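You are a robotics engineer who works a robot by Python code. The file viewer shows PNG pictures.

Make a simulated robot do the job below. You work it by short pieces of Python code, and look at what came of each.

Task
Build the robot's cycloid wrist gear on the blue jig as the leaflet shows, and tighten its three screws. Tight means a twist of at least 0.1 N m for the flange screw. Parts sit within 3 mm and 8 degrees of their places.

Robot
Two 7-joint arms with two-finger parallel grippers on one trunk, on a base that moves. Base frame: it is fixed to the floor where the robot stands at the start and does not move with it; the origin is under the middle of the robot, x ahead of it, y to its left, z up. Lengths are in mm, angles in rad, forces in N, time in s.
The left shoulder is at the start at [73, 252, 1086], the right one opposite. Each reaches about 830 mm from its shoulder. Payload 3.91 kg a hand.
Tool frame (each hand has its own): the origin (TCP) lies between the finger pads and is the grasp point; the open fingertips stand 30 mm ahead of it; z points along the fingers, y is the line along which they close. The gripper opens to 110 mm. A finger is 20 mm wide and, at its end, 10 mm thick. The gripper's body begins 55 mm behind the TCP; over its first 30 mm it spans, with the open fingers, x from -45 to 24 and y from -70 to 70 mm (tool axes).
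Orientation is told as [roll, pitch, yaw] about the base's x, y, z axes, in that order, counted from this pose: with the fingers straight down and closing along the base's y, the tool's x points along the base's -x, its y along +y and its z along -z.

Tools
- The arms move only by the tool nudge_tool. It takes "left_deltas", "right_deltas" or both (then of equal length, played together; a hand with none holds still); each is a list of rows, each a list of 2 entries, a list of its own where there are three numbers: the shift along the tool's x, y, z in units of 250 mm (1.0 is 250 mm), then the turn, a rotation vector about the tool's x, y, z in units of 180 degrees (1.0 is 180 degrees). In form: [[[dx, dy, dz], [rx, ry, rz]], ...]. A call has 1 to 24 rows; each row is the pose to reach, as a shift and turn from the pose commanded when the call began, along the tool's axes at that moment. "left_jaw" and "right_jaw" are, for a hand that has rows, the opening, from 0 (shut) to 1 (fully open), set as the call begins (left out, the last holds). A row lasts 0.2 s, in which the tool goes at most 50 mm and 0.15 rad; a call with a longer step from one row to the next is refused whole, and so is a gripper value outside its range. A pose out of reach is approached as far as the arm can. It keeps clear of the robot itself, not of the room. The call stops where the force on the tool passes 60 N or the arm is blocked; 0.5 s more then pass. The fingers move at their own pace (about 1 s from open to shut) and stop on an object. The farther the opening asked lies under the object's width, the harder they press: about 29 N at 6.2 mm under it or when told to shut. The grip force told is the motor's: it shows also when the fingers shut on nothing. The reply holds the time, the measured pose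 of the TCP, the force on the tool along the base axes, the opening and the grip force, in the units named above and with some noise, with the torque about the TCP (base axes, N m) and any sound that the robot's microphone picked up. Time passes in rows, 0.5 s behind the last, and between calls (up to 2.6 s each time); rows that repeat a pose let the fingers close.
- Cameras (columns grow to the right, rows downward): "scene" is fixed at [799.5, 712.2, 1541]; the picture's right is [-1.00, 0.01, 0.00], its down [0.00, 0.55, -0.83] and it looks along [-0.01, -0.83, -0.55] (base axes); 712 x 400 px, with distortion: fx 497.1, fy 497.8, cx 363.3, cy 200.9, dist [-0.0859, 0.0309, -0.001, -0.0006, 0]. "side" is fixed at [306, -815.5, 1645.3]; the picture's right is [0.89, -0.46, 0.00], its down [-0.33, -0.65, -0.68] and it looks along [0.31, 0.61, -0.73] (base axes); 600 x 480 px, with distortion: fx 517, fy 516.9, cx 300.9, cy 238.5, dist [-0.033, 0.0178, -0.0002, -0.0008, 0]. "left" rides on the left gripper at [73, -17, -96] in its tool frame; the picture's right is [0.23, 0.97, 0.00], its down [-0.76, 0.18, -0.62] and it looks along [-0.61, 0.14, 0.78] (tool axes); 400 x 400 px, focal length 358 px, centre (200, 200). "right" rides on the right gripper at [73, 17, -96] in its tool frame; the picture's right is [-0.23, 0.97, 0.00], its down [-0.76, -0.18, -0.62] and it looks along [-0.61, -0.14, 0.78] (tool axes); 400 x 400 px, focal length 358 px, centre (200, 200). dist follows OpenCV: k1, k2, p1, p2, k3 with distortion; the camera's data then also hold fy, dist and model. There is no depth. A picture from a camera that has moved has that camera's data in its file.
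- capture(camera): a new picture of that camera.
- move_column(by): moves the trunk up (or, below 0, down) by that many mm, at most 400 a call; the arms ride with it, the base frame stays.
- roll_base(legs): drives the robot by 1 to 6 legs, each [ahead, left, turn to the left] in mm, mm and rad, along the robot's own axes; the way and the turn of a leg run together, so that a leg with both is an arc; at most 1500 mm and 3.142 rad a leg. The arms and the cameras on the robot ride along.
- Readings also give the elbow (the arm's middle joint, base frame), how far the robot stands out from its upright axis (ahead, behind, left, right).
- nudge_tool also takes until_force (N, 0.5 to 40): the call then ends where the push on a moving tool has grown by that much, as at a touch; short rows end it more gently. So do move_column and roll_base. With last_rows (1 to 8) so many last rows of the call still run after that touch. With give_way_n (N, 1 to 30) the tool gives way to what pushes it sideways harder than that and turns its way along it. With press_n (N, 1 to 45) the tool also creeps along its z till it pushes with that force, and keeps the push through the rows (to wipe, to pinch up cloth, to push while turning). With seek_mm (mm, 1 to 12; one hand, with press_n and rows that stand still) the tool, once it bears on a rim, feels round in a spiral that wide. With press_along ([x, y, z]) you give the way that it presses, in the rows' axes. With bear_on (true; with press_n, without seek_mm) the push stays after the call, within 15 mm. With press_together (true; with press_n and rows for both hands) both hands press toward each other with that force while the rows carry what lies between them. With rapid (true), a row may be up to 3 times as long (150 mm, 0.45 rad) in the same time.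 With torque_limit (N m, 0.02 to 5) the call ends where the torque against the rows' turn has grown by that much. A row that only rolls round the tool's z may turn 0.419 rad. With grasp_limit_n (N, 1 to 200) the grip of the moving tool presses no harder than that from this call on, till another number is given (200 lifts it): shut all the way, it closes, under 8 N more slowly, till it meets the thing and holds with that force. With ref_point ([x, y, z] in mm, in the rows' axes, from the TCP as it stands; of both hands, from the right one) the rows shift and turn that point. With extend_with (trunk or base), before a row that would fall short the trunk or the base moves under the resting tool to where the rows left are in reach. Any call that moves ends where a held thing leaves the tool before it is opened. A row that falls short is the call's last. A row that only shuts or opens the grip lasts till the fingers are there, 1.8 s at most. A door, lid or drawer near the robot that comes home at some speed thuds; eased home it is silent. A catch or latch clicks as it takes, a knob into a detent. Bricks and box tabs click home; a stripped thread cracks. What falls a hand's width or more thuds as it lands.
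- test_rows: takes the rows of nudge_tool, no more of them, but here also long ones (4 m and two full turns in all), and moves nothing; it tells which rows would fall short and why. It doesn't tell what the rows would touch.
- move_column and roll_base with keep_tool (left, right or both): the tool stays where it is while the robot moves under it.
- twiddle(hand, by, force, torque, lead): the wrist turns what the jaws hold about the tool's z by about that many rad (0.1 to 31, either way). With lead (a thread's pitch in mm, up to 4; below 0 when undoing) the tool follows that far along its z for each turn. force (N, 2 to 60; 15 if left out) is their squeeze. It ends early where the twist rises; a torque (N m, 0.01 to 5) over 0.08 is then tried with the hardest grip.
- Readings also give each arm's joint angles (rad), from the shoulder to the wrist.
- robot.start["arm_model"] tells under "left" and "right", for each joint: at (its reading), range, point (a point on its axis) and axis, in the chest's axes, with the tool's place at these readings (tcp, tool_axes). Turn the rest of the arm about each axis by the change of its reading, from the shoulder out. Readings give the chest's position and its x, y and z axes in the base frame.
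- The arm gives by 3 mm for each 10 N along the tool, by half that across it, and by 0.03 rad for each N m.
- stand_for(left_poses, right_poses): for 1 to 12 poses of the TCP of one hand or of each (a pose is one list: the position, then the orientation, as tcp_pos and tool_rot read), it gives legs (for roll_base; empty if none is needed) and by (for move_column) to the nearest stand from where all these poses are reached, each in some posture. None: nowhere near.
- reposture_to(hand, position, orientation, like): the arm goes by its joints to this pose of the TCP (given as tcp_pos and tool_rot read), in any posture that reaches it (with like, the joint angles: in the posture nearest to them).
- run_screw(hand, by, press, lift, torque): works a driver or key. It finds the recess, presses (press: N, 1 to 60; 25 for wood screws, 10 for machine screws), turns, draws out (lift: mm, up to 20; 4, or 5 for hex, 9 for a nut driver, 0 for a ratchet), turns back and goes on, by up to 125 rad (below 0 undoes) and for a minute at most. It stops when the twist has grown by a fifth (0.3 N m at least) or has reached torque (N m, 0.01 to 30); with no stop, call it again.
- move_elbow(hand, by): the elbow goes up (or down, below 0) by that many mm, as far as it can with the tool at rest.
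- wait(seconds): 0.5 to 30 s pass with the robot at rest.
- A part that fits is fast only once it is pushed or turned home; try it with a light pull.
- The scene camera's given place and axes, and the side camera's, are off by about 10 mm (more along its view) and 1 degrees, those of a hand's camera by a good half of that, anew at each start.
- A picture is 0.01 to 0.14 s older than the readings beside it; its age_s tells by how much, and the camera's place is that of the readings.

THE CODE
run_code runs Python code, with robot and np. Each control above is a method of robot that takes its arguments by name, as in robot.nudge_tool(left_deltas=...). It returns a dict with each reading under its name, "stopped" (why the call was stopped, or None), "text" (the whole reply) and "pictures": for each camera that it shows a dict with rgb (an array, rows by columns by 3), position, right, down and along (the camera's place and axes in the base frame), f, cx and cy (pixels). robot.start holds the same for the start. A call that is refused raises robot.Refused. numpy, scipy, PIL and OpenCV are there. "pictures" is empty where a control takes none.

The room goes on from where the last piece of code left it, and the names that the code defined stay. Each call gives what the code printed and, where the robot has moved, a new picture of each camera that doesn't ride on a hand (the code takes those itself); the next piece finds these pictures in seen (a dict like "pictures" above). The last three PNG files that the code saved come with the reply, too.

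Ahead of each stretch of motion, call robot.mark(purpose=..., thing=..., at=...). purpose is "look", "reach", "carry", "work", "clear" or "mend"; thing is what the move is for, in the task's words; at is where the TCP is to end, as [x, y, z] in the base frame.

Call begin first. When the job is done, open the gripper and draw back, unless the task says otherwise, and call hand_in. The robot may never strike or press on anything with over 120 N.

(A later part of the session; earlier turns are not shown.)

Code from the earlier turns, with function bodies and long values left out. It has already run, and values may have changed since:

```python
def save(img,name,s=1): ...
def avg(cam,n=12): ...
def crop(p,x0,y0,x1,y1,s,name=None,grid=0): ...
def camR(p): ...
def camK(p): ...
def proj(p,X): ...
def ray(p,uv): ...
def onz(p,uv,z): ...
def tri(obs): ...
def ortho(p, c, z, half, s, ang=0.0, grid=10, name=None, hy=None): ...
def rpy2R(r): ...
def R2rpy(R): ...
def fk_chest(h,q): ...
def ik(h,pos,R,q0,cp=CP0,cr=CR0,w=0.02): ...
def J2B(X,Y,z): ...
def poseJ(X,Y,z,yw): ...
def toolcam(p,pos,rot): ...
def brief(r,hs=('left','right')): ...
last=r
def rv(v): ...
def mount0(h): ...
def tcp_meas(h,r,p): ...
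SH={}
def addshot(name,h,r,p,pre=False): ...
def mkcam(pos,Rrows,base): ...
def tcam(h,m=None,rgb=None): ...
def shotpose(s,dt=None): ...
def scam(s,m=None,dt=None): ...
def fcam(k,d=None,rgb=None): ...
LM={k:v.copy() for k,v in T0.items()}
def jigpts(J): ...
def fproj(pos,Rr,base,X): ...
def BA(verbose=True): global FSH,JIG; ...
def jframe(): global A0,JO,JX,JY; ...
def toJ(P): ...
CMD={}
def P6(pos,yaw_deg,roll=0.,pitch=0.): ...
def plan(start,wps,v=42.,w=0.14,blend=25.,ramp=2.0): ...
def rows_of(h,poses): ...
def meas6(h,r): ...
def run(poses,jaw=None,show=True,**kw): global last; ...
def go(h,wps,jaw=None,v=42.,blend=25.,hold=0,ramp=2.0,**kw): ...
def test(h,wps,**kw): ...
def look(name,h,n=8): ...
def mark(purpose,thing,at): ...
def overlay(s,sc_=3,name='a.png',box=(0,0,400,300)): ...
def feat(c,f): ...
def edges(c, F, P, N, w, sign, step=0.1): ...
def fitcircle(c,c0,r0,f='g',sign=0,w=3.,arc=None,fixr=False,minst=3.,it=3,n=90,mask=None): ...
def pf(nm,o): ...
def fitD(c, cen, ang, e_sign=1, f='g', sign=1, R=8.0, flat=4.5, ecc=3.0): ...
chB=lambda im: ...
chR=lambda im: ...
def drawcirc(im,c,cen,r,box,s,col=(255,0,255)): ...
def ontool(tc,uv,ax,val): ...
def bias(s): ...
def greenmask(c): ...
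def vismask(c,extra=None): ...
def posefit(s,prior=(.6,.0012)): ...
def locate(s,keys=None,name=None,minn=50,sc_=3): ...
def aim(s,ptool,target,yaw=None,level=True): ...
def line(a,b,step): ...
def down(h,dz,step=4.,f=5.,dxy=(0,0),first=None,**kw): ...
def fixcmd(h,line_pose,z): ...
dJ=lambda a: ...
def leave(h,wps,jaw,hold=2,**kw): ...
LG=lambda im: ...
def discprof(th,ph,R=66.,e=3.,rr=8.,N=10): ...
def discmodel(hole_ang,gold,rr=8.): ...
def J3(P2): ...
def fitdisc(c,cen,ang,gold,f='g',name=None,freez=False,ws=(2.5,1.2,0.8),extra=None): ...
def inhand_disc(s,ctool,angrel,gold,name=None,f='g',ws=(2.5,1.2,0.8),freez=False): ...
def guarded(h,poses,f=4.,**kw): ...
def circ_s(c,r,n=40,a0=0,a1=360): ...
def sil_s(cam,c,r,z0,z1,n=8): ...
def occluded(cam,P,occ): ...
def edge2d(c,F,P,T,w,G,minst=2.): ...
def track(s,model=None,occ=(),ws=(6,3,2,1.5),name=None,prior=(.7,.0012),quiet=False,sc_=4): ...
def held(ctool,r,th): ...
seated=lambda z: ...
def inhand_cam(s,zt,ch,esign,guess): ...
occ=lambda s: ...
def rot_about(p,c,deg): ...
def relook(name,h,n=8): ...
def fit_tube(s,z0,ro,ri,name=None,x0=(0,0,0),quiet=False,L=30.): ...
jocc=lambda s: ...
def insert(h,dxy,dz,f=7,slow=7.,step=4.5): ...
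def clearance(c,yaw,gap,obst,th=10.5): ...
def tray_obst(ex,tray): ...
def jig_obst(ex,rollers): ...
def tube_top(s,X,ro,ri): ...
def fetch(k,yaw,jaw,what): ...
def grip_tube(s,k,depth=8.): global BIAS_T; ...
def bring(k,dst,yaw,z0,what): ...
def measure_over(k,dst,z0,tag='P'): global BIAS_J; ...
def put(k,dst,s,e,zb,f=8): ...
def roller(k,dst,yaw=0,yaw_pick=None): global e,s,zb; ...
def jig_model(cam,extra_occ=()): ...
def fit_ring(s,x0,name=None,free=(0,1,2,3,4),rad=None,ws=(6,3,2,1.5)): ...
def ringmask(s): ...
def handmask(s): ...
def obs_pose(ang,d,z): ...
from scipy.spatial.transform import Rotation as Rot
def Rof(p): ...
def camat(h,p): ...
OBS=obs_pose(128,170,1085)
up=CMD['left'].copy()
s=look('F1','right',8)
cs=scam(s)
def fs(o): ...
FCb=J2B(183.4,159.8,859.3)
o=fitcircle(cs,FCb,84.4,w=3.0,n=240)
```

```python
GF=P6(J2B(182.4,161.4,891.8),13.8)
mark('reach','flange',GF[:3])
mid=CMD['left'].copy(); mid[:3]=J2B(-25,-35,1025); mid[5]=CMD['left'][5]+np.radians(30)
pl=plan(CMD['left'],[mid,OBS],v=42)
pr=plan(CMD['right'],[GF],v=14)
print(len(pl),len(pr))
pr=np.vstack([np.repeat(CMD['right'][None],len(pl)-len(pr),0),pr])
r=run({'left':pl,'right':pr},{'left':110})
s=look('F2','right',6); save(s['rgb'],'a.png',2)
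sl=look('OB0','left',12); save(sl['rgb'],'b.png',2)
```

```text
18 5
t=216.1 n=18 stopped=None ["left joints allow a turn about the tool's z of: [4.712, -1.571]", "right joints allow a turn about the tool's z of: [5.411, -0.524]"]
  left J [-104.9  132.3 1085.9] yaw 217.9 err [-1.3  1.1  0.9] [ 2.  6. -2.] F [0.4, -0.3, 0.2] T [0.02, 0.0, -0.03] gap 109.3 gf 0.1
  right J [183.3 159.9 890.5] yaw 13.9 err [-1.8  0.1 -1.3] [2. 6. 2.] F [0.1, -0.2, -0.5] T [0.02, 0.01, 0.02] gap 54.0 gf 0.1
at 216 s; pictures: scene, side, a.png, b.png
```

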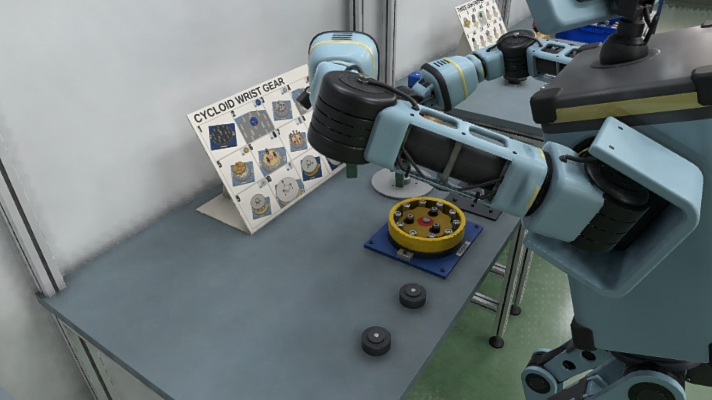

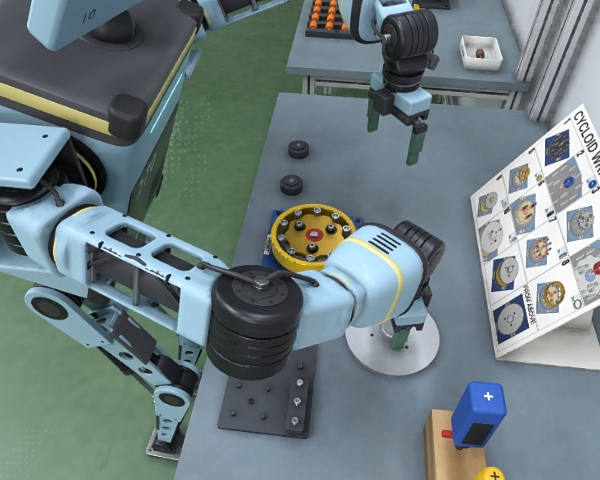

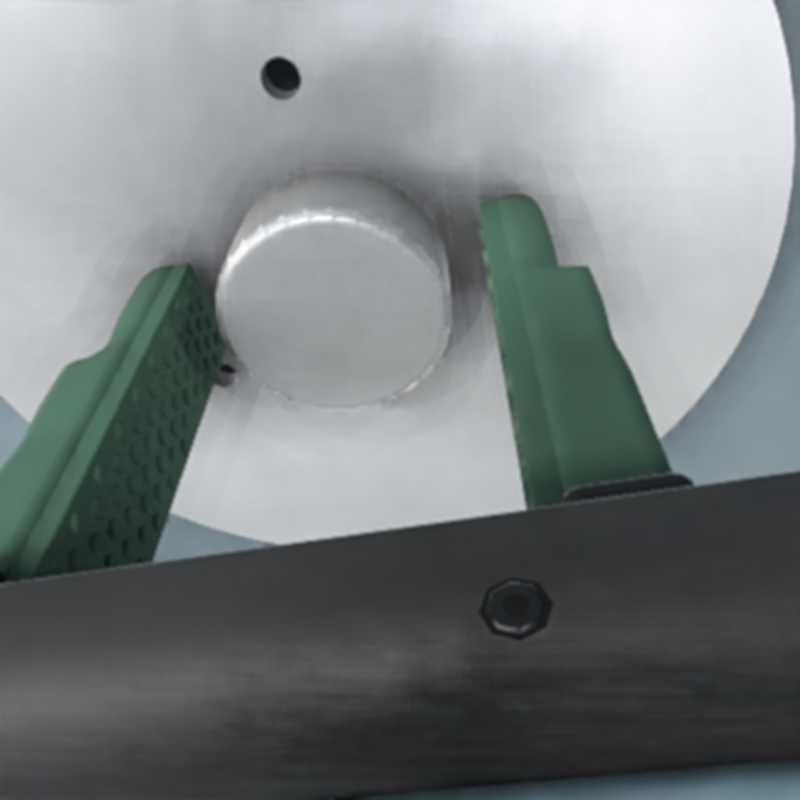

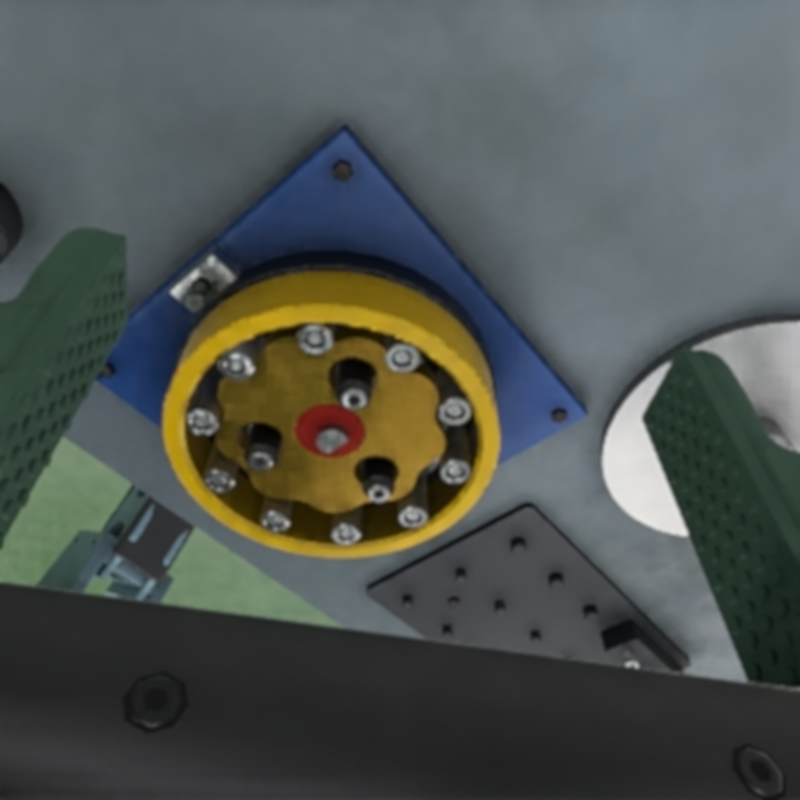

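```python
REF={'scene':avg('scene',24),'side':avg('side',24)}
sl=look('OB0','left',24)
cl=scam(sl)
import cv2
from PIL import Image, ImageDraw
def show(c,rgb,circs,box,S,name):
    x0,y0,x1,y1=box
    im=Image.fromarray(np.clip(np.asarray(rgb,float),0,255).astype(np.uint8)).crop(box).resize(((x1-x0)*S,(y1-y0)*S),Image.BICUBIC)
    d=ImageDraw.Draw(im)
    for cen,r,col in circs:
        a=np.radians(np.arange(0,360,3 if r>15 else 20))
        P=np.array(cen)+r*np.c_[np.cos(a),np.sin(a),0*a]
        for u,v in proj(c,P):
            x=(u-x0+.5)*S;y=(v-y0+.5)*S
            d.ellipse([x-1,y-1,x+1,y+1],fill=col)
    im.save(name); return im
M=(255,0,255);C=(0,255,255)
circs=[(J2B(0,0,906.8),84.5,M),(J2B(0,0,906.8),74.5,M),(J2B(0,0,876.9),84.5,C)]+[(LM[k],5.5,M) for k in('q0','q1','q2')]+[(LM['p%d'%i],3.5,C) for i in range(10)]
show(cl,sl['rgb'],circs,(70,115,260,290),5,'a.png')
print([np.round(toJ(LM['p%d'%i]),1).tolist() for i in range(3)])
print(np.asarray(sl['rgb']).dtype, np.asarray(REF['scene']['rgb']).dtype)
```

```text
[[66.0, -0.0, 905.5], [53.4, -38.8, 905.5], [20.4, -62.7, 905.5]]
float32 float32
at 216 s; pictures: a.png
```

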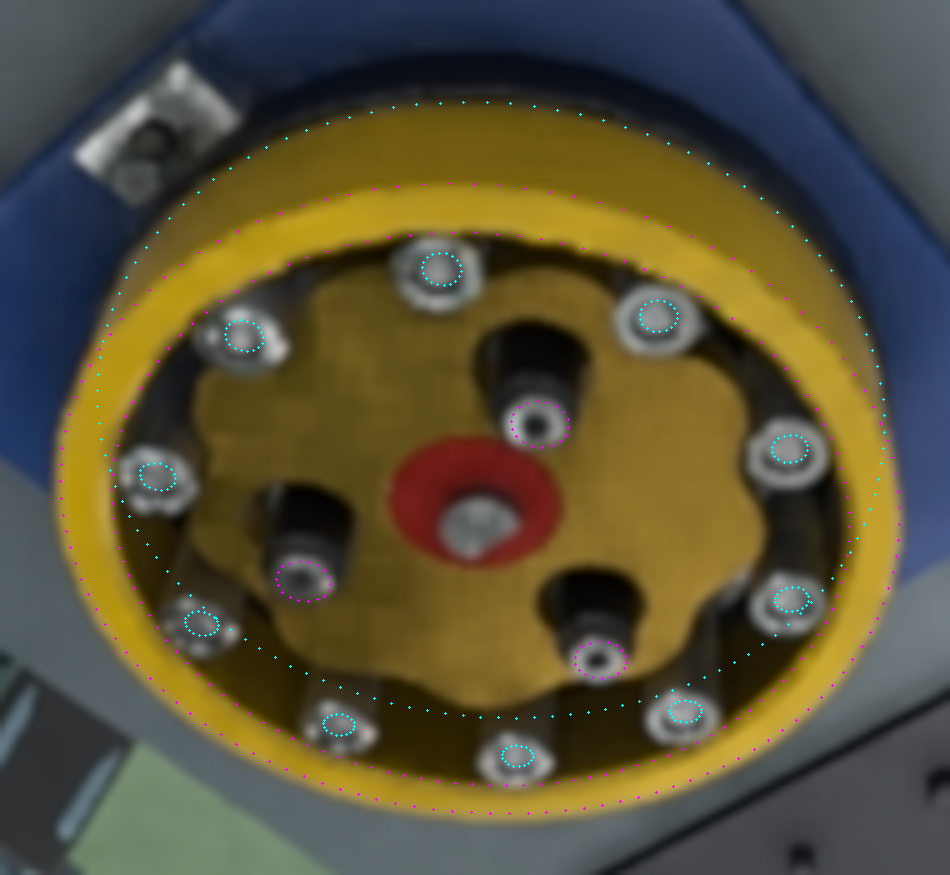

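```python
r=run({'right':CMD['right'][None]},{'right':0})
s=look('F3','right',8); save(s['rgb'],'a.png',2)
cs=scam(s)
print('tcp',np.round(toJ(shotpose(s)[0]),2))
print('fh1',fs(fitcircle(cs,J2B(192.07,124.1,859.3),3.1,w=2.0)))
print('rim',fs(fitcircle(cs,J2B(183.07,160.08,859.3),84.2,w=3.0,n=240)))
```

```text
t=217.0 n=1 stopped=None ['left_mean force: [0.03, 0.1, 0.08]', 'right_mean force: [-0.41, -0.44, 0.23]', "right joints allow a turn about the tool's z of: [5.411, -0.524]"]
  right J [183.6 160.  890.4] yaw 13.9 err [-1.8 -0.2 -1.4] [0. 6. 2.] F [0.1, 0.1, 0.1] T [0.01, 0.01, 0.04] gap 41.0 gf 28.8
tcp [182.8  159.59 890.57]
fh1 ([191.48, 123.11, 859.3], 3.21, 0.003, 88)
rim ([182.53, 158.88, 859.3], 83.44, 0.006, 52)
at 217 s; pictures: scene, side, a.png
```

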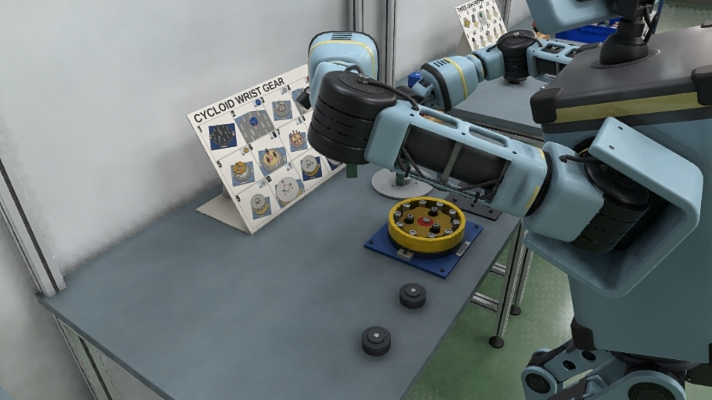

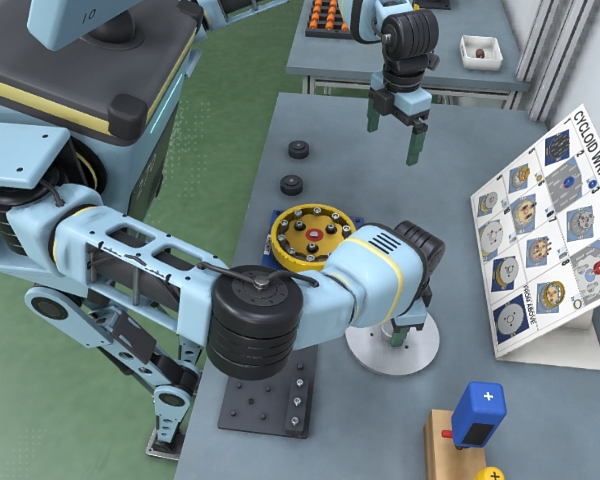

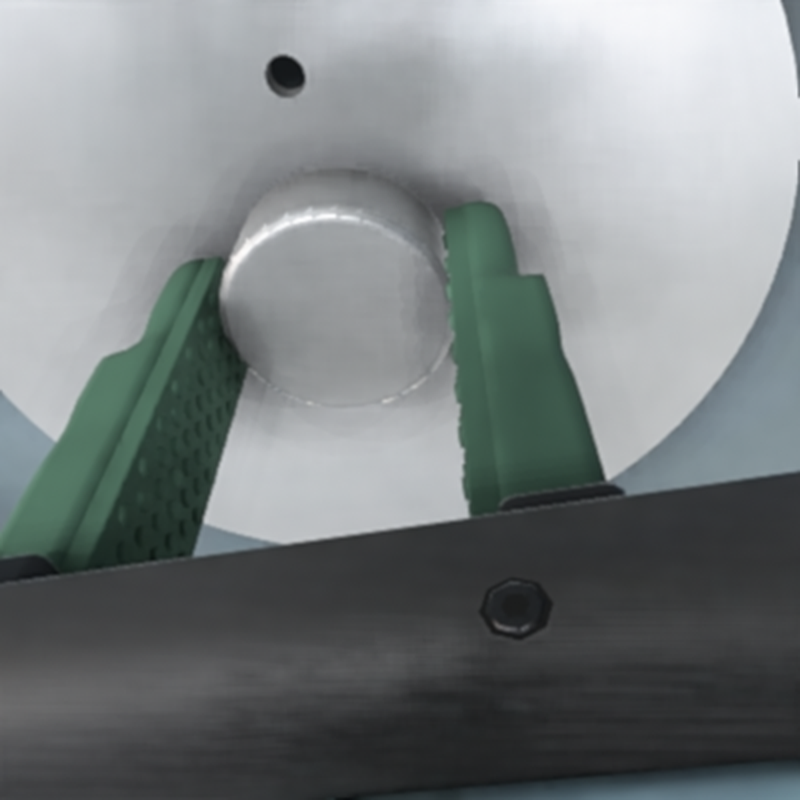

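```python
HV=P6(J2B(0,0.8,960),-29.7)
mark('carry','flange',J2B(0,0,953))
a=CMD['right'].copy(); a[2]=950
b=P6(J2B(135,119,976),2)
c=P6(J2B(8,7,976),-29.7)
test('right',[a,b,c,HV])
r=go('right',[a,b,c,HV],v=32,blend=20,hold=2)
s=look('F4','right',12); save(s['rgb'],'a.png',2)
sl=look('OB1','left',24); save(sl['rgb'],'b.png',2)
```

```text
test: 9 every row is in reach
t=220.2 n=14 stopped=None ['left_mean force: [-0.01, 0.02, 0.1]', 'right_mean force: [-0.13, -0.01, -6.08]', "right joints allow a turn about the tool's z of: [4.014, -1.92]"]
  right J [ -1.5   1.6 961.6] yaw -30.0 err [1.5 0.9 1.6] [-1.  0. -5.] F [0.5, -0.3, -6.1] T [0.01, -0.01, 0.0] gap 41.0 gf 29.3
at 220 s; pictures: scene, side, a.png, b.png
```

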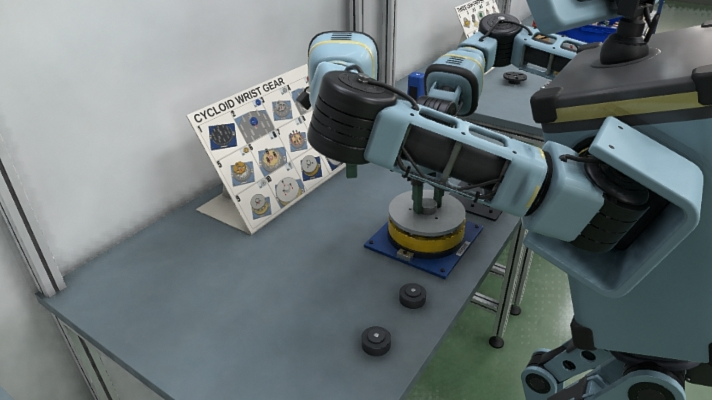

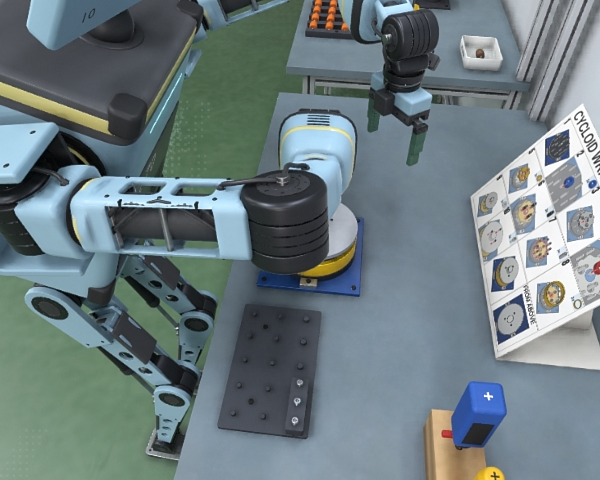

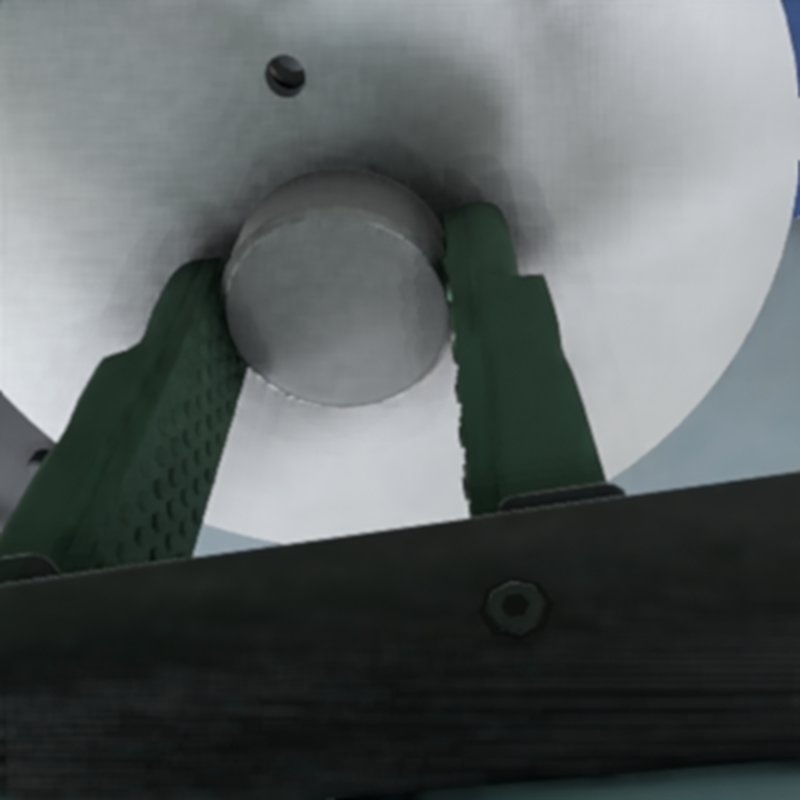

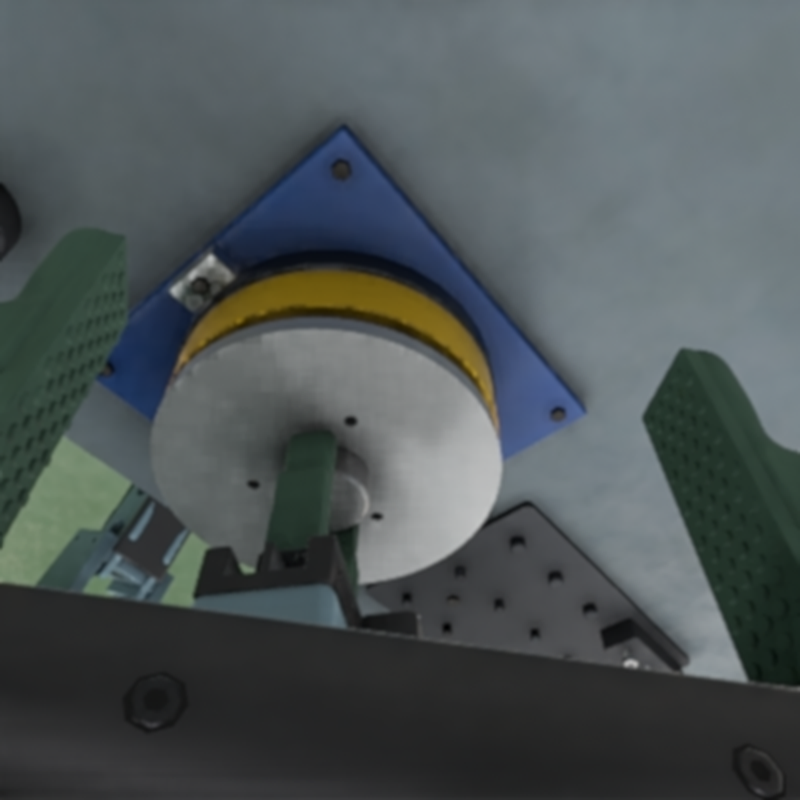

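```python
from scipy import ndimage as ndi
from scipy.optimize import least_squares
def gray(rgb): return np.asarray(rgb,float).mean(2)
def spot(rgb,uv,ax=(3.2,2.4),sign=-1,it=6):
    """centroid of a dark (sign -1) or bright spot by fitting a 2D gaussian on a sloped background"""
    g=gray(rgb); R=int(np.ceil(max(ax)))+1
    u0,v0=int(round(uv[0])),int(round(uv[1]))
    yy,xx=np.mgrid[v0-R:v0+R+1,u0-R:u0+R+1]
    m=((xx-uv[0])/(ax[0]+.6))**2+((yy-uv[1])/(ax[1]+.6))**2<=1
    z=g[yy,xx][m];X=xx[m];Y=yy[m]
    def f(p): return p[5]+p[4]*np.exp(-(((X-p[0])/p[2])**2+((Y-p[1])/p[3])**2)**1.3)-z
    o=least_squares(f,[uv[0],uv[1],2.3,1.8,sign*(z.max()-z.min()),z.max() if sign<0 else z.min()])
    return o.x[:2],o.x[2:]
def movecam(c,x):
    c=dict(c); R=Rot.from_rotvec(x[3:6]).as_matrix()
    c['position']=np.array(c['position'])+x[:3]
    for k in('right','down','along'): c[k]=R@np.array(c[k])
    return c
def edges(c,img,P,T,w,minst=3,sign=0):
    """sub-pixel edges along the image normals; returns uv, normal, ok"""
    a=proj(c,P); b=proj(c,P+0.5*T); t=b-a; t/=np.linalg.norm(t,axis=1)[:,None]; n=np.c_[t[:,1],-t[:,0]]
    ss=np.arange(-w-1,w+1.01,0.25)
    U=a[:,None,:]+ss[None,:,None]*n[:,None,:]
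    chs=[img] if img.ndim==2 else [img[...,k] for k in range(img.shape[2])]
    G=[]
    for ch in chs:
        v=sum(ndi.map_coordinates(ch,[(U+o*t[:,None,:])[...,1],(U+o*t[:,None,:])[...,0]],order=3,mode='nearest') for o in(-.7,0,.7))/3
        G.append(ndi.gaussian_filter1d(v,2.0,axis=1,order=1)*4)
    G=np.array(G); g=np.sqrt((G**2).sum(0)) if sign==0 else sign*G.sum(0)
    g[:,:4]=-1;g[:,-4:]=-1
    i=g.argmax(1); k=np.arange(len(P)); ok=(g[k,i]>minst)&(i>4)&(i<len(ss)-5)
    i=np.clip(i,1,len(ss)-2); y0,y1,y2=g[k,i-1],g[k,i],g[k,i+1]
    d=ss[i]+0.25*0.5*(y0-y2)/(y0-2*y1+y2-1e-9)
    H,W=img.shape[:2]
    ok&=(a[:,0]>w+2)&(a[:,0]<W-w-3)&(a[:,1]>w+2)&(a[:,1]<H-w-3)
    return a+d[:,None]*n,n,ok
ex=dJ(0);ey=dJ(90)
ex=np.array([ex[0],ex[1],0.]);ey=np.array([ey[0],ey[1],0.]);ez=np.array([0,0,1.])
def circJ(X,Y,z,r,angs):
    a=np.radians(angs); P=np.array(J2B(X,Y,z))+r*(np.cos(a)[:,None]*ex+np.sin(a)[:,None]*ey)
    return P,-np.sin(a)[:,None]*ex+np.cos(a)[:,None]*ey
s0=SH['OB0']; c0=scam(s0); img0=np.asarray(s0['rgb'],float)
Q={}
for k in('q0','q1','q2'):
    uv=proj(c0,LM[k])[0]+[-.7,0.2]
    for i in range(2): uv,par=spot(img0,uv,(3.0,2.2))
    Q[k]=uv; print(k,np.round(uv,2),np.round(par,1),np.round(toJ(onz(c0,uv,912.5)),2))
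# ring circles
for nm,z,r,angs in[('top out',906.8,84.5,np.arange(0,360,3)),('top in',906.8,74.5,np.arange(0,360,3)),('bot',876.9,84.5,np.arange(60,200,3))]:
    P,T=circJ(0,0,z,r,angs); E,n,ok=edges(c0,img0,P,T,2.5)
    def f(x): return ((proj(c0,circJ(x[0],x[1],z,x[2],angs)[0])-E)*n).sum(1)[ok]
    o=least_squares(f,[0,0,r],loss='cauchy',f_scale=.15); print(nm,np.round(o.x,2),ok.sum(),np.round(np.median(abs(o.fun)),2))
for i in range(10):
    uv=proj(c0,LM['p%d'%i])[0]
    o=fitcircle(c0,LM['p%d'%i],8,w=2.0)
    print(i,np.round(toJ(o['c'])-toJ(LM['p%d'%i]),2),round(o['r'],2),round(o['med'],2))
```

```text
Traceback (most recent call last):
  File "code74", line 47, in <module>
    Q[k]=uv; print(k,np.round(uv,2),np.round(par,1),np.round(toJ(onz(c0,uv,912.5)),2))
                                                             ~~~^^^^^^^^^^^^^^^^^^
  File "code13", line 6, in toJ
    def toJ(P): P=np.asarray(P,float); return np.r_[(P[:2]-JO)@JX,(P[:2]-JO)@JY,P[2:]]
                                                     ~~~~~^~~
ValueError: operands could not be broadcast together with shapes (1,3) (2,)
at 220 s; pictures: none, as the robot has not moved
```

```python
def on1(c,uv,z): return np.array(onz(c,uv,z)).reshape(-1)
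for k in('q0','q1','q2'):
    uv=proj(c0,LM[k])[0]+[-.7,0.2]
    for i in range(2): uv,par=spot(img0,uv,(3.0,2.2))
    Q[k]=uv; print(k,np.round(uv,2),np.round(par,1),np.round(toJ(on1(c0,uv,912.5)),2))
for nm,z,r,angs in[('top out',906.8,84.5,np.arange(0,360,3)),('top in',906.8,74.5,np.arange(0,360,3)),('bot',876.9,84.5,np.arange(60,200,3))]:
    P,T=circJ(0,0,z,r,angs); E,n,ok=edges(c0,img0,P,T,2.5)
    def f(x): return ((proj(c0,circJ(x[0],x[1],z,x[2],angs)[0])-E)*n).sum(1)[ok]
    o=least_squares(f,[0,0,r],loss='cauchy',f_scale=.15); print(nm,np.round(o.x,2),ok.sum(),np.round(np.median(abs(o.fun)),2))
for i in range(10):
    o=fitcircle(c0,LM['p%d'%i],8,w=2.0)
    print(i,np.round(toJ(o['c'])-toJ(LM['p%d'%i]),2),round(o['r'],2),round(o['med'],2))
s1=SH['OB1']; img1=np.asarray(s1['rgb'],float)
# registration of the static parts
def shift(a,b,box):
    x0,y0,x1,y1=box
    A=gray(a);B=gray(b)
    yy,xx=np.mgrid[y0:y1,x0:x1]
    def f(p): return (p[2]*ndi.map_coordinates(B,[yy+p[1],xx+p[0]],order=3)+p[3]-A[yy,xx]).ravel()
    return least_squares(f,[0,0,1,0],diff_step=None,x_scale=[1,1,.1,5]).x[:2]
BX=[(158,56,186,96),(84,122,118,150),(268,196,298,216),(248,246,290,298)]
for bx in BX: print(bx,np.round(shift(img0,img1,bx),2))
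```

```text
q0 [188.97 246.48] [   2.3    2.2 -108.5  149.4] [ 35.83   0.16 912.5 ]
q1 [129.32 230.84] [  2.2   1.8 -29.6  71.2] [-19.67 -32.14 912.5 ]
q2 [176.76 199.84] [   3.     3.4 -138.7  168.9] [-19.18  31.83 912.5 ]
top out [ 0.74 -1.17 85.39] 118 0.15
top in [-0.39 -0.22 73.97] 116 0.16
bot [ 0.55 -1.25 85.79] 47 0.08
Traceback (most recent call last):
  File "code75", line 11, in <module>
    o=fitcircle(c0,LM['p%d'%i],8,w=2.0)
  File "code14", line 22, in fitcircle
    t,st,ok=edges(c,F,c0+r*N,N,w if k==0 else max(w/2,1.2),sign); ok&=st>minst
                                                                  ^^^^^^^^^^^^
ValueError: operands could not be broadcast together with shapes (90,) (90,2) (90,)
at 220 s; pictures: none, as the robot has not moved
```

```python
import types,dis
def gnames(co):
    s=set(i.argval for i in dis.get_instructions(co) if i.opname=='LOAD_GLOBAL')
    for k in co.co_consts:
        if isinstance(k,types.CodeType): s|=gnames(k)
    return s
new={'edges','gray','spot','show','M','C','Q','ex','ey','ez','s0','s1','c0','shift','movecam','Rof','R0','camat','fs','a','b','c','f','n','P','T','E','REF','BX','Rot','OBS','GF','HV','up','mid','pl','pr','cs','cl','sl','sc','sd','l','im','o','uv','img0','img1','circJ','on1','obs_pose','circs','r','s','z','k','i','d','p','ang','ok','nm','angs','par','ndi','least_squares','Image'}
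for nme,fn in list(globals().items()):
    if isinstance(fn,types.FunctionType) and fn.__code__.co_filename.startswith('code'):
        num=int(fn.__code__.co_filename[4:])
        if num<66:
            u=gnames(fn.__code__)&new
            if u: print(nme,fn.__code__.co_filename,u)
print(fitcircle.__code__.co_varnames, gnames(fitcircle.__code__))
```

```text
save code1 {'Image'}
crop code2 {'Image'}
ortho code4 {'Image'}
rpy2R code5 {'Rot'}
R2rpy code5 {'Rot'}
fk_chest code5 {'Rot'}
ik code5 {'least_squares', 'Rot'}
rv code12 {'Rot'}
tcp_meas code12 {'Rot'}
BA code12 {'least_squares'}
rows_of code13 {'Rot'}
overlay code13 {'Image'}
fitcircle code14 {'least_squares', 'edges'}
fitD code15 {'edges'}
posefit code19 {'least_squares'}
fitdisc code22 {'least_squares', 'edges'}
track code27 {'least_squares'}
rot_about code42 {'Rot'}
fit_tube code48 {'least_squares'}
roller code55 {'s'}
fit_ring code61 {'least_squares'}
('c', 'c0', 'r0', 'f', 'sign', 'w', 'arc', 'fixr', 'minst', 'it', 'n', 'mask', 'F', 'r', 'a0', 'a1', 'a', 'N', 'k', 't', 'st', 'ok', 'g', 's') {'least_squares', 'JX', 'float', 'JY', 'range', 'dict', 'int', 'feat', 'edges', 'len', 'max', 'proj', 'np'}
at 220 s; pictures: none, as the robot has not moved
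```

```python
edgesN=edges
def edges(c,F,P,N,w,sign):
    ss=np.arange(-w-.5,w+.501,0.1)
    X=P[:,None,:]+ss[None,:,None]*N[:,None,:]
    U=proj(c,X.reshape(-1,3)).reshape(len(P),len(ss),2)
    v=ndi.map_coordinates(np.asarray(F,float),[U[...,1],U[...,0]],order=3,mode='nearest')
    G=ndi.gaussian_filter1d(v,2.5,axis=1,order=1)*10
    g=np.abs(G) if sign==0 else sign*G
    g[:,:4]=-1;g[:,-4:]=-1
    i=g.argmax(1);k=np.arange(len(P)); ok=(i>4)&(i<len(ss)-5)
    H,W=F.shape; ok&=(U[...,0].min(1)>1)&(U[...,0].max(1)<W-2)&(U[...,1].min(1)>1)&(U[...,1].max(1)<H-2)
    y0,y1,y2=g[k,i-1],g[k,i],g[k,i+1]
    return ss[i]+0.05*(y0-y2)/(y0-2*y1+y2-1e-9),y1,ok
for i in range(10):
    o=fitcircle(c0,LM['p%d'%i],8,w=2.0)
    print(i,np.round(toJ(o['c'])-toJ(LM['p%d'%i]),2),round(o['r'],2),round(o['med'],2))
s1=SH['OB1']; img1=np.asarray(s1['rgb'],float)
def shift(a,b,box):
    x0,y0,x1,y1=box
    A=gray(a);B=gray(b)
    yy,xx=np.mgrid[y0:y1,x0:x1]
    def f(p): return (p[2]*ndi.map_coordinates(B,[yy+p[1]-10,xx+p[0]-10],order=3)+p[3]-A[yy,xx]).ravel()
    return least_squares(f,[10,10,1,0],diff_step=1e-3).x[:2]-10
BX=[(158,56,186,96),(84,122,118,150),(268,196,298,216),(248,246,290,298)]
for bx in BX: print(bx,np.round(shift(img0,img1,bx),2))
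c1=scam(s1)
print(np.round(proj(c1,LM['jBL'])-proj(c0,LM['jBL']),2))
```

```text
0 [ 1.41 -1.99  0.  ] 8.13 0.19
1 [ 1.18 -1.76  0.  ] 8.44 0.22
2 [ 1.7  -1.28  0.  ] 7.79 0.35
3 [ 0.32 -1.7   0.  ] 8.49 0.26
4 [ 0.55 -0.76  0.  ] 7.92 0.31
5 [ 1.16 -0.56  0.  ] 7.32 0.17
6 [ 0.52 -1.24  0.  ] 7.88 0.15
7 [ 0.83 -1.01  0.  ] 7.82 0.16
8 [ 1.31 -1.49  0.  ] 8.19 0.2
9 [ 1.06 -1.48  0.  ] 8.46 0.25
(158, 56, 186, 96) [-0.48 -0.37]
(84, 122, 118, 150) [-0.62 -0.38]
(268, 196, 298, 216) [-0.52 -0.39]
(248, 246, 290, 298) [-0.27 -0.57]
[[-0.86 -1.78]]
at 220 s; pictures: none, as the robot has not moved
```

```python
def zoom(rgb,box,S,name=None,gain=1.0,gamma=1.0):
    x0,y0,x1,y1=box
    a=np.clip(np.asarray(rgb,float)[y0:y1,x0:x1]*gain/255,0,1)**gamma*255
    im=Image.fromarray(a.astype(np.uint8)).resize(((x1-x0)*S,(y1-y0)*S),Image.BICUBIC)
    if name: im.save(name)
    return im
zoom(SH['F4']['rgb'],(125,20,160,55),20,'a.png',gain=1.6,gamma=.8)
SC1=avg('scene',32)
A=zoom(REF['scene']['rgb'],(375,180,480,270),8); B=zoom(SC1['rgb'],(375,180,480,270),8)
im=Image.new('RGB',(A.width*2,A.height)); im.paste(A,(0,0)); im.paste(B,(A.width,0)); im.save('b.png')
zoom(img0,(115,180,205,260),11,'c.png',gain=1.3,gamma=.8)
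```

```text
at 220 s; pictures: a.png, b.png, c.png
```

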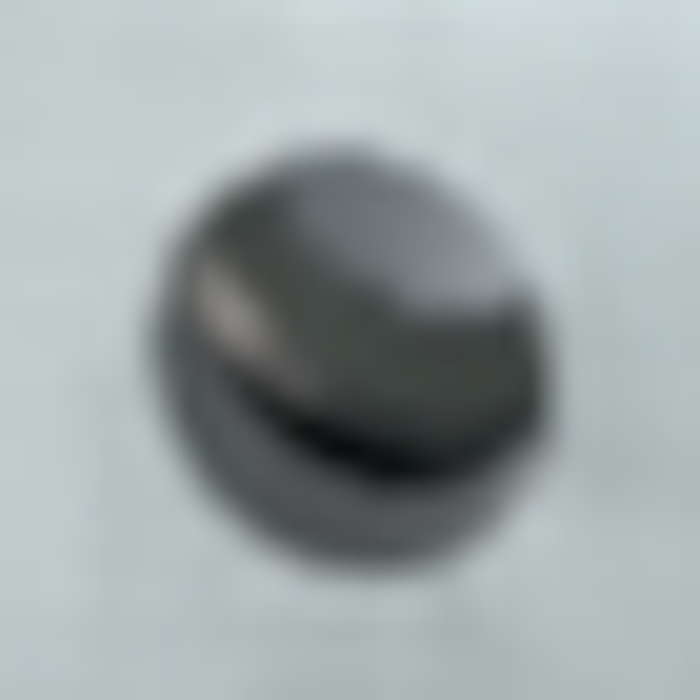

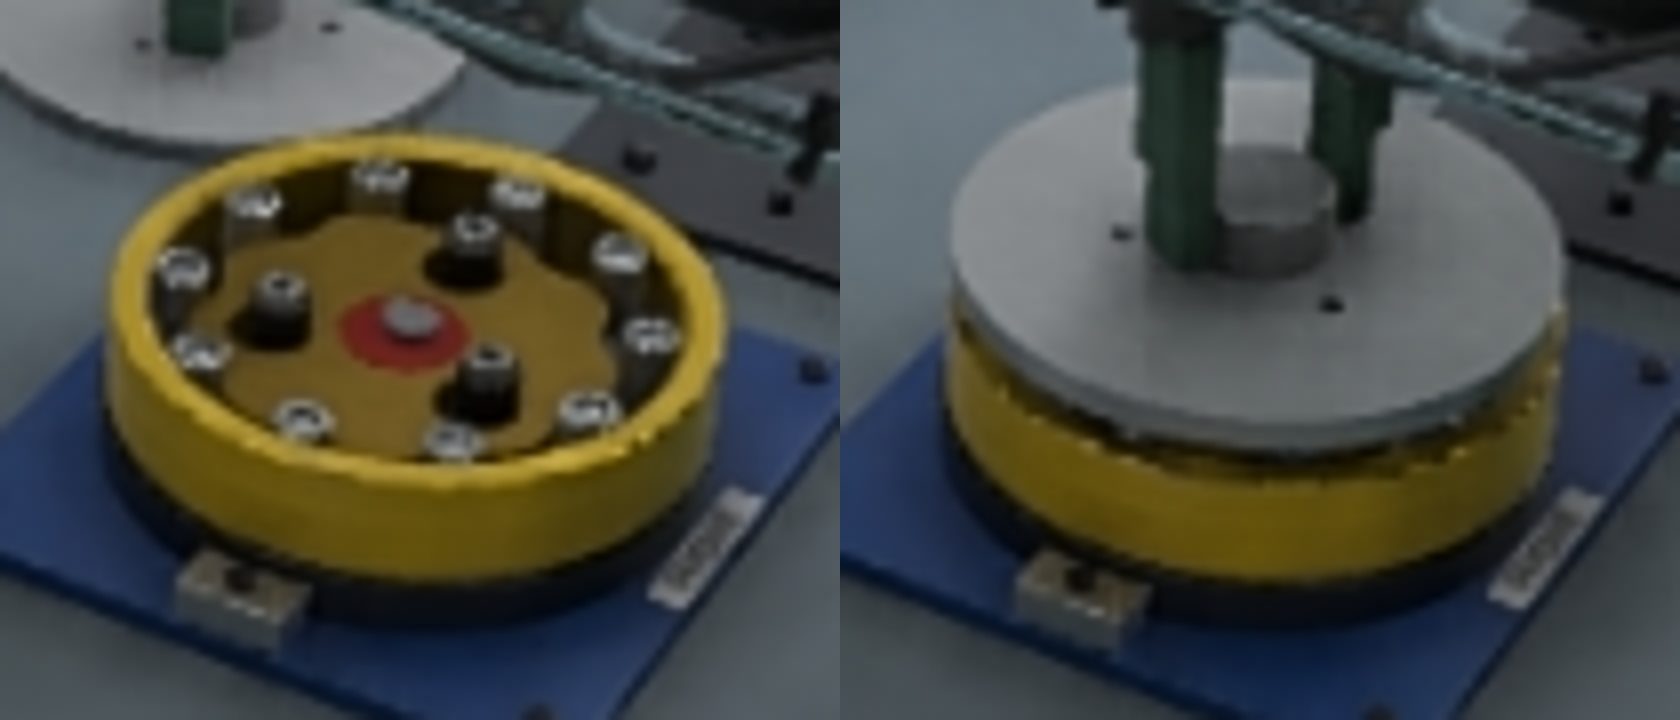

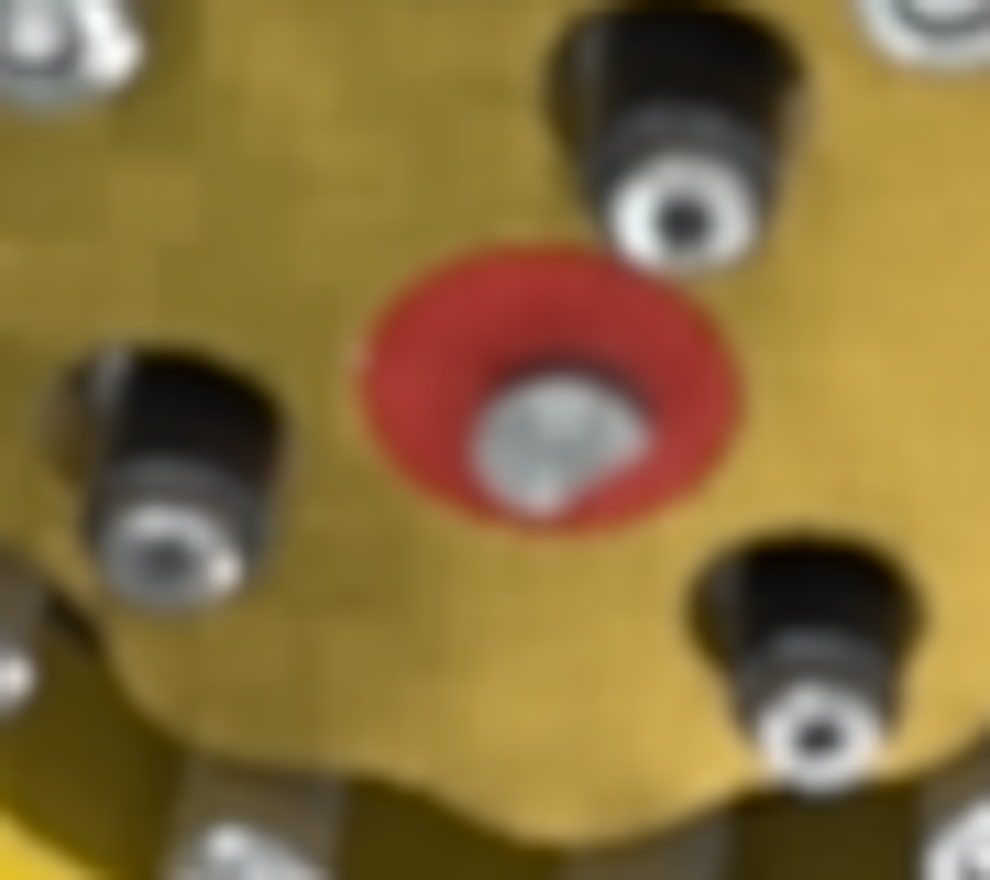

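```python
def fitcam(c,img,model,pts=(),prior=(1.0,0.003),ws=(2.5,1.5,1.2),verbose=True):
    """model: list of (name,X,Y,z,r,angs,weight); radii float freely per name"""
    names=sorted(set(m[0] for m in model)); x=np.zeros(6+len(names))
    for w in ws:
        cc=movecam(c,x[:6]); D=[]
        for nm,X,Y,z,r,angs,wt in model:
            P,T=circJ(X,Y,z,r+x[6+names.index(nm)],angs); D.append(edgesN(cc,img,P,T,w))
        def f(x):
            cc=movecam(c,x[:6]); R=[x[:3]/prior[0]*.15,x[3:6]/prior[1]*.15,x[6:]/.5*.15]
            for (nm,X,Y,z,r,angs,wt),(E,n,ok) in zip(model,D):
                R.append(wt*((proj(cc,circJ(X,Y,z,r+x[6+names.index(nm)],angs)[0])-E)*n).sum(1)[ok])
            for P,uv,wt in pts: R.append(wt*(proj(cc,P)[0]-uv))
            return np.concatenate(R)
        o=least_squares(f,x,loss='cauchy',f_scale=.25,x_scale=np.r_[np.ones(3),np.ones(3)*.003,np.ones(len(names))]); x=o.x
    if verbose: print('cam',np.round(x[:3],2),np.round(x[3:6]*1e3,1),dict(zip(names,np.round(x[6:],2))),'med',np.round(np.median(abs(o.fun)),3))
    return movecam(c,x[:6])
A360=np.arange(0,360,3); A20=np.arange(0,360,20)
pinsXY=[(66*np.cos(np.radians(-36*i)),66*np.sin(np.radians(-36*i))) for i in range(10)]
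postsXY=[(37.1*np.cos(np.radians(a)),37.1*np.sin(np.radians(a))) for a in(0,240,120)]
mod=[('to',0,0,906.9,85,A360,1),('ti',0,0,906.9,74.3,A360,1),('bo',0,0,876.9,85,np.arange(60,200,3),1)]
c0f=fitcam(c0,img0,mod,prior=(1,.002))
for k in Q:
    print(k,[np.round(toJ(on1(c0f,Q[k],z))[:2],2).tolist() for z in(910,911,912,913)])
for k,(X,Y) in zip(('q0','q1','q2'),postsXY):
    o=fitcircle(c0f,J2B(X,Y,911),6,w=1.5); print(k,fs(o))
for i in range(10):
    o=fitcircle(c0f,J2B(*pinsXY[i],905.5),8,w=2.0); print(i,np.round(toJ(o['c'])[:2]-pinsXY[i],2),end=' ')
print()
# flange in the left view
def reg(c,imgA,imgB,boxes=BX):
    d=np.array([shift(imgA,imgB,b) for b in boxes]); cen=np.array([[(b[0]+b[2])/2,(b[1]+b[3])/2] for b in boxes])
    P=np.array([on1(c,u,860) for u in cen])
    f=lambda x: np.r_[(proj(movecam(c,x),P)-cen-d).ravel(),x[:3]/.7*.08,x[3:]/.002*.08]
    return movecam(c,least_squares(f,np.zeros(6),x_scale=[1,1,1,.003,.003,.003]).x)
c1f=reg(c0f,img0,img1)
def fitflange(c,img,z,x0=(0,0,0),angs=np.r_[np.arange(-90,-75,3),np.arange(0,50,3),np.arange(200,270,3)],holes=(0,120,240),verbose=True,ax=(3.6,2.8)):
    x=np.array([x0[0],x0[1],x0[2],84.3]); out=[]
    for a in holes:
        uv=proj(c,J2B(x[0]+37.1*np.cos(np.radians(a+x[2])),x[1]+37.1*np.sin(np.radians(a+x[2])),z))[0]
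        for i in range(3): uv,par=spot(img,uv,ax)
        out.append(toJ(on1(c,uv,z))[:2])
    out=np.array(out)
    def f(y): return np.array([[y[0]+37.1*np.cos(np.radians(a+y[2])),y[1]+37.1*np.sin(np.radians(a+y[2]))] for a in holes]).ravel()-out.ravel()
    o=least_squares(f,x[:3]); print('z',z,'holes ->',np.round(o.x,2),np.round(o.fun,2))
    for w in(2.5,1.5):
        P,T=circJ(x[0],x[1],z,x[3],angs); E,n,ok=edgesN(c,img,P,T,w)
        g=lambda y:((proj(c,circJ(y[0],y[1],z,y[2],angs)[0])-E)*n).sum(1)[ok]
        q=least_squares(g,x[[0,1,3]],loss='cauchy',f_scale=.15); x[[0,1,3]]=q.x
    print('      rim ->',np.round(q.x,2),ok.sum(),np.round(np.median(abs(q.fun)),2))
    return o.x,q.x
print(np.round(toJ(shotpose(SH['F4'])[0]),2))
for z in(929,930,931): fitflange(c1f,img1,z,(-1.5,0.5,0),angs=np.r_[np.arange(-60,50,3),np.arange(200,270,3)])
```

```text
cam [ 0.36 -0.59  0.48] [ 1.8 -2.1  0.6] {'bo': np.float64(0.5), 'ti': np.float64(-0.28), 'to': np.float64(0.21)} med 0.209
q0 [[37.27, -0.46], [36.51, 0.23], [35.75, 0.91], [34.99, 1.59]]
q1 [[-18.62, -33.17], [-19.17, -32.36], [-19.72, -31.56], [-20.28, -30.76]]
q2 [[-18.13, 31.36], [-18.69, 31.92], [-19.24, 32.48], [-19.8, 33.05]]
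q0 ([36.98, -0.08, 911.0], 6.32, 0.393, 46)
q1 ([-19.22, -31.3, 911.0], 6.3, 0.128, 81)
q2 ([-19.27, 32.32, 911.0], 5.92, 0.198, 61)
0 [ 0.84 -0.85] 1 [ 0.65 -0.57] 2 [ 1.24 -0.12] 3 [ 0.  -0.7] 4 [0.29 0.12] 5 [0.9  0.27] 6 [ 0.24 -0.39] 7 [ 0.48 -0.12] 8 [ 0.88 -0.53] 9 [ 0.53 -0.43] 
[ -0.69   0.8  960.96]
z 929 holes -> [-1.86  1.05 -0.01] [ 0.27  0.01 -0.13  0.47 -0.15 -0.48]
      rim -> [-1.15  1.14 84.24] 55 0.11
z 930 holes -> [-2.52  1.77 -0.01] [ 0.42  0.01 -0.2   0.6  -0.22 -0.6 ]
      rim -> [-1.82  1.87 83.9 ] 55 0.11
z 931 holes -> [-3.18  2.5  -0.01] [ 0.57  0.01 -0.28  0.72 -0.29 -0.73]
      rim -> [-2.49  2.6  83.56] 55 0.11
at 220 s; pictures: none, as the robot has not moved
```

```python
csn=fcam('scene',rgb=REF['scene']['rgb']); imS0=np.asarray(REF['scene']['rgb'],float); imS1=np.asarray(SC1['rgb'],float)
print(np.round(toJ(csn['position']),0))
modS=[('to',0,0,906.9,85,A360,1),('ti',0,0,906.9,74.3,A360,1),('bo',0,0,876.9,85,np.arange(135,275,3),1)]
cS=fitcam(csn,imS0,modS,prior=(3,.004),ws=(2,1.2,1))
def fitrim(c,img,z,angs,x0=(0,0,84.3),ws=(1.5,1.0)):
    x=np.array(x0,float)
    for w in ws:
        P,T=circJ(x[0],x[1],z,x[2],angs); E,n,ok=edgesN(c,img,P,T,w)
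        g=lambda y:((proj(c,circJ(y[0],y[1],z,y[2],angs)[0])-E)*n).sum(1)[ok]
        q=least_squares(g,x,loss='cauchy',f_scale=.15); x=q.x
    return np.round(x,2),ok.sum(),np.round(np.median(abs(q.fun)),2)
for z in(928.5,929.5,930.5):
    print(z,fitrim(cS,imS1,z,np.r_[np.arange(65,300,2),np.arange(305,345,2)],(-1.5,1.5,84.3)))
    for a in(120,240):
        uv=proj(cS,J2B(-1.5+37*np.cos(np.radians(a)),1.5+37*np.sin(np.radians(a)),z))[0]
        uv,_=spot(imS1,uv,(2,1.6)); print('   ',a,np.round(toJ(on1(cS,uv,z))[:2]-37*np.array([np.cos(np.radians(a)),np.sin(np.radians(a))]),2))
for k,(X,Y) in zip(('q0','q1','q2'),postsXY):
    uv,_=spot(imS0,proj(cS,J2B(X,Y,910.7))[0],(1.2,1.0)); print(k,np.round(toJ(on1(cS,uv,910.7))[:2]-[X,Y],2))
s4=SH['F4']; c4=scam(s4)
o=fitcircle(c4,J2B(-0.7-18.55,0.8-32.1,929.7),3.1,w=1.5); print('hole',fs(o))
hc=toJ(o['c'])
circs=[(o['c'],3.1,M),(o['c']-[0,0,4],3.1,C),(J2B(-18.55,-32.1,910.7),3.0,(255,255,0)),(J2B(-18.55,-32.1,910.7),6.0,(0,255,0))]
show(c4,np.clip(np.asarray(s4['rgb'])*1.6,0,255),circs,(120,10,170,60),16,'a.png')
```

```text
[-836. -377. 1540.]
cam [-0.88 -1.78 -0.79] [ 0.3 -3.5 -1. ] {'bo': np.float64(0.1), 'ti': np.float64(0.52), 'to': np.float64(-0.33)} med 0.154
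928.5 (array([-1.43,  0.97, 84.07]), np.int64(137), np.float64(0.07))
    120 [-1.45  0.33]
    240 [-1.12  1.52]
929.5 (array([-2.79,  0.35, 83.93]), np.int64(137), np.float64(0.07))
    120 [-2.74 -0.26]
    240 [-2.43  0.95]
930.5 (array([-4.16, -0.27, 83.79]), np.int64(137), np.float64(0.07))
    120 [-4.01 -0.87]
    240 [-3.76  0.35]
q0 [0.32 0.8 ]
q1 [0.41 1.82]
q2 [-32.51  53.27]
hole ([-19.64, -31.5, 929.7], 3.24, 0.023, 89)
at 220 s; pictures: a.png
```

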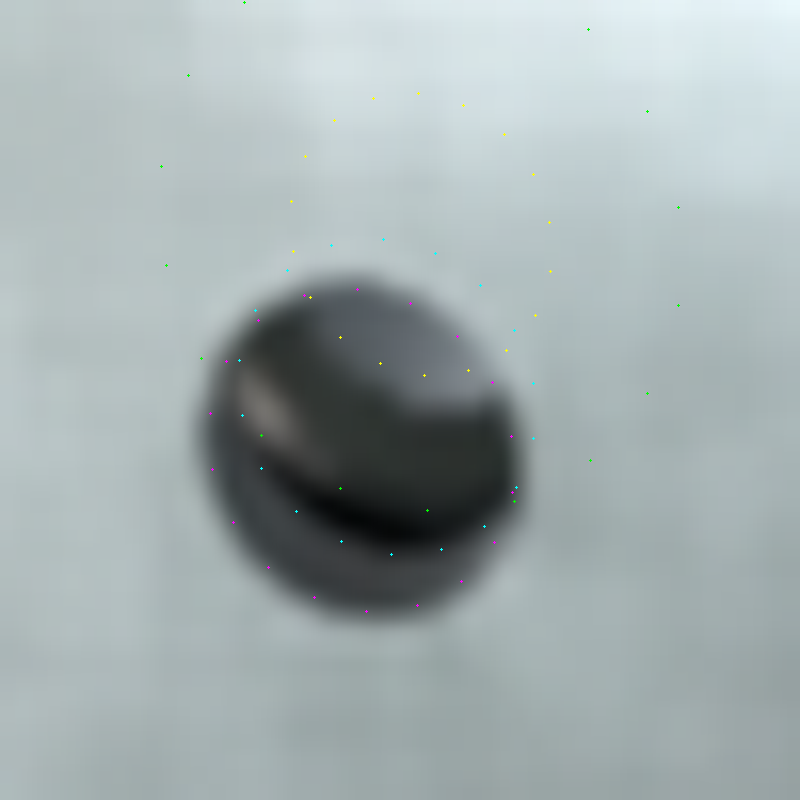

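```python
p0=CMD['right'].copy(); d=1.1*ex-0.7*ey
rows=[]
for dz,k in[(-3,.7),(-6,1),(-8.5,1),(-10.5,1),(-12.5,1),(-14.5,1),(-16,1),(-17,1)]:
    p=p0.copy(); p[:3]+=k*d; p[2]+=dz; rows.append(p)
r=guarded('right',np.array(rows),f=8)
print(np.round(toJ(CMD['right'][:3]),1))
s=look('F5','right',12)
sl=look('OB2','left',24); save(sl['rgb'],'b.png',2)
zoom(s['rgb'],(125,20,160,55),20,'a.png',gain=1.6,gamma=.8)
print(np.round(toJ(shotpose(s)[0]),2))
```

```text
t=222.2 n=8 stopped=stopped in row 7 (right hand): the force on the tool changed by as much as was asked; the commanded pose now lies on the row's line, as far along as the tool got ["right joints allow a turn about the tool's z of: [4.014, -1.92]", "stopped in row 7 (right hand): the force on the tool changed by as much as was asked; the commanded pose now lies on the row's line, as far along as the tool got"]
  right J [  1.6   0.6 949.3] yaw -30.0 err [ 0.2 -0.7  6.3] [ 0.  0. -6.] F [2.2, 0.3, -5.8] T [0.05, -0.09, -0.13] gap 41.0 gf 28.7
[  1.1   0.1 949.3]
[  2.04  -0.38 948.88]
at 222 s; pictures: scene, side, b.png, a.png
```

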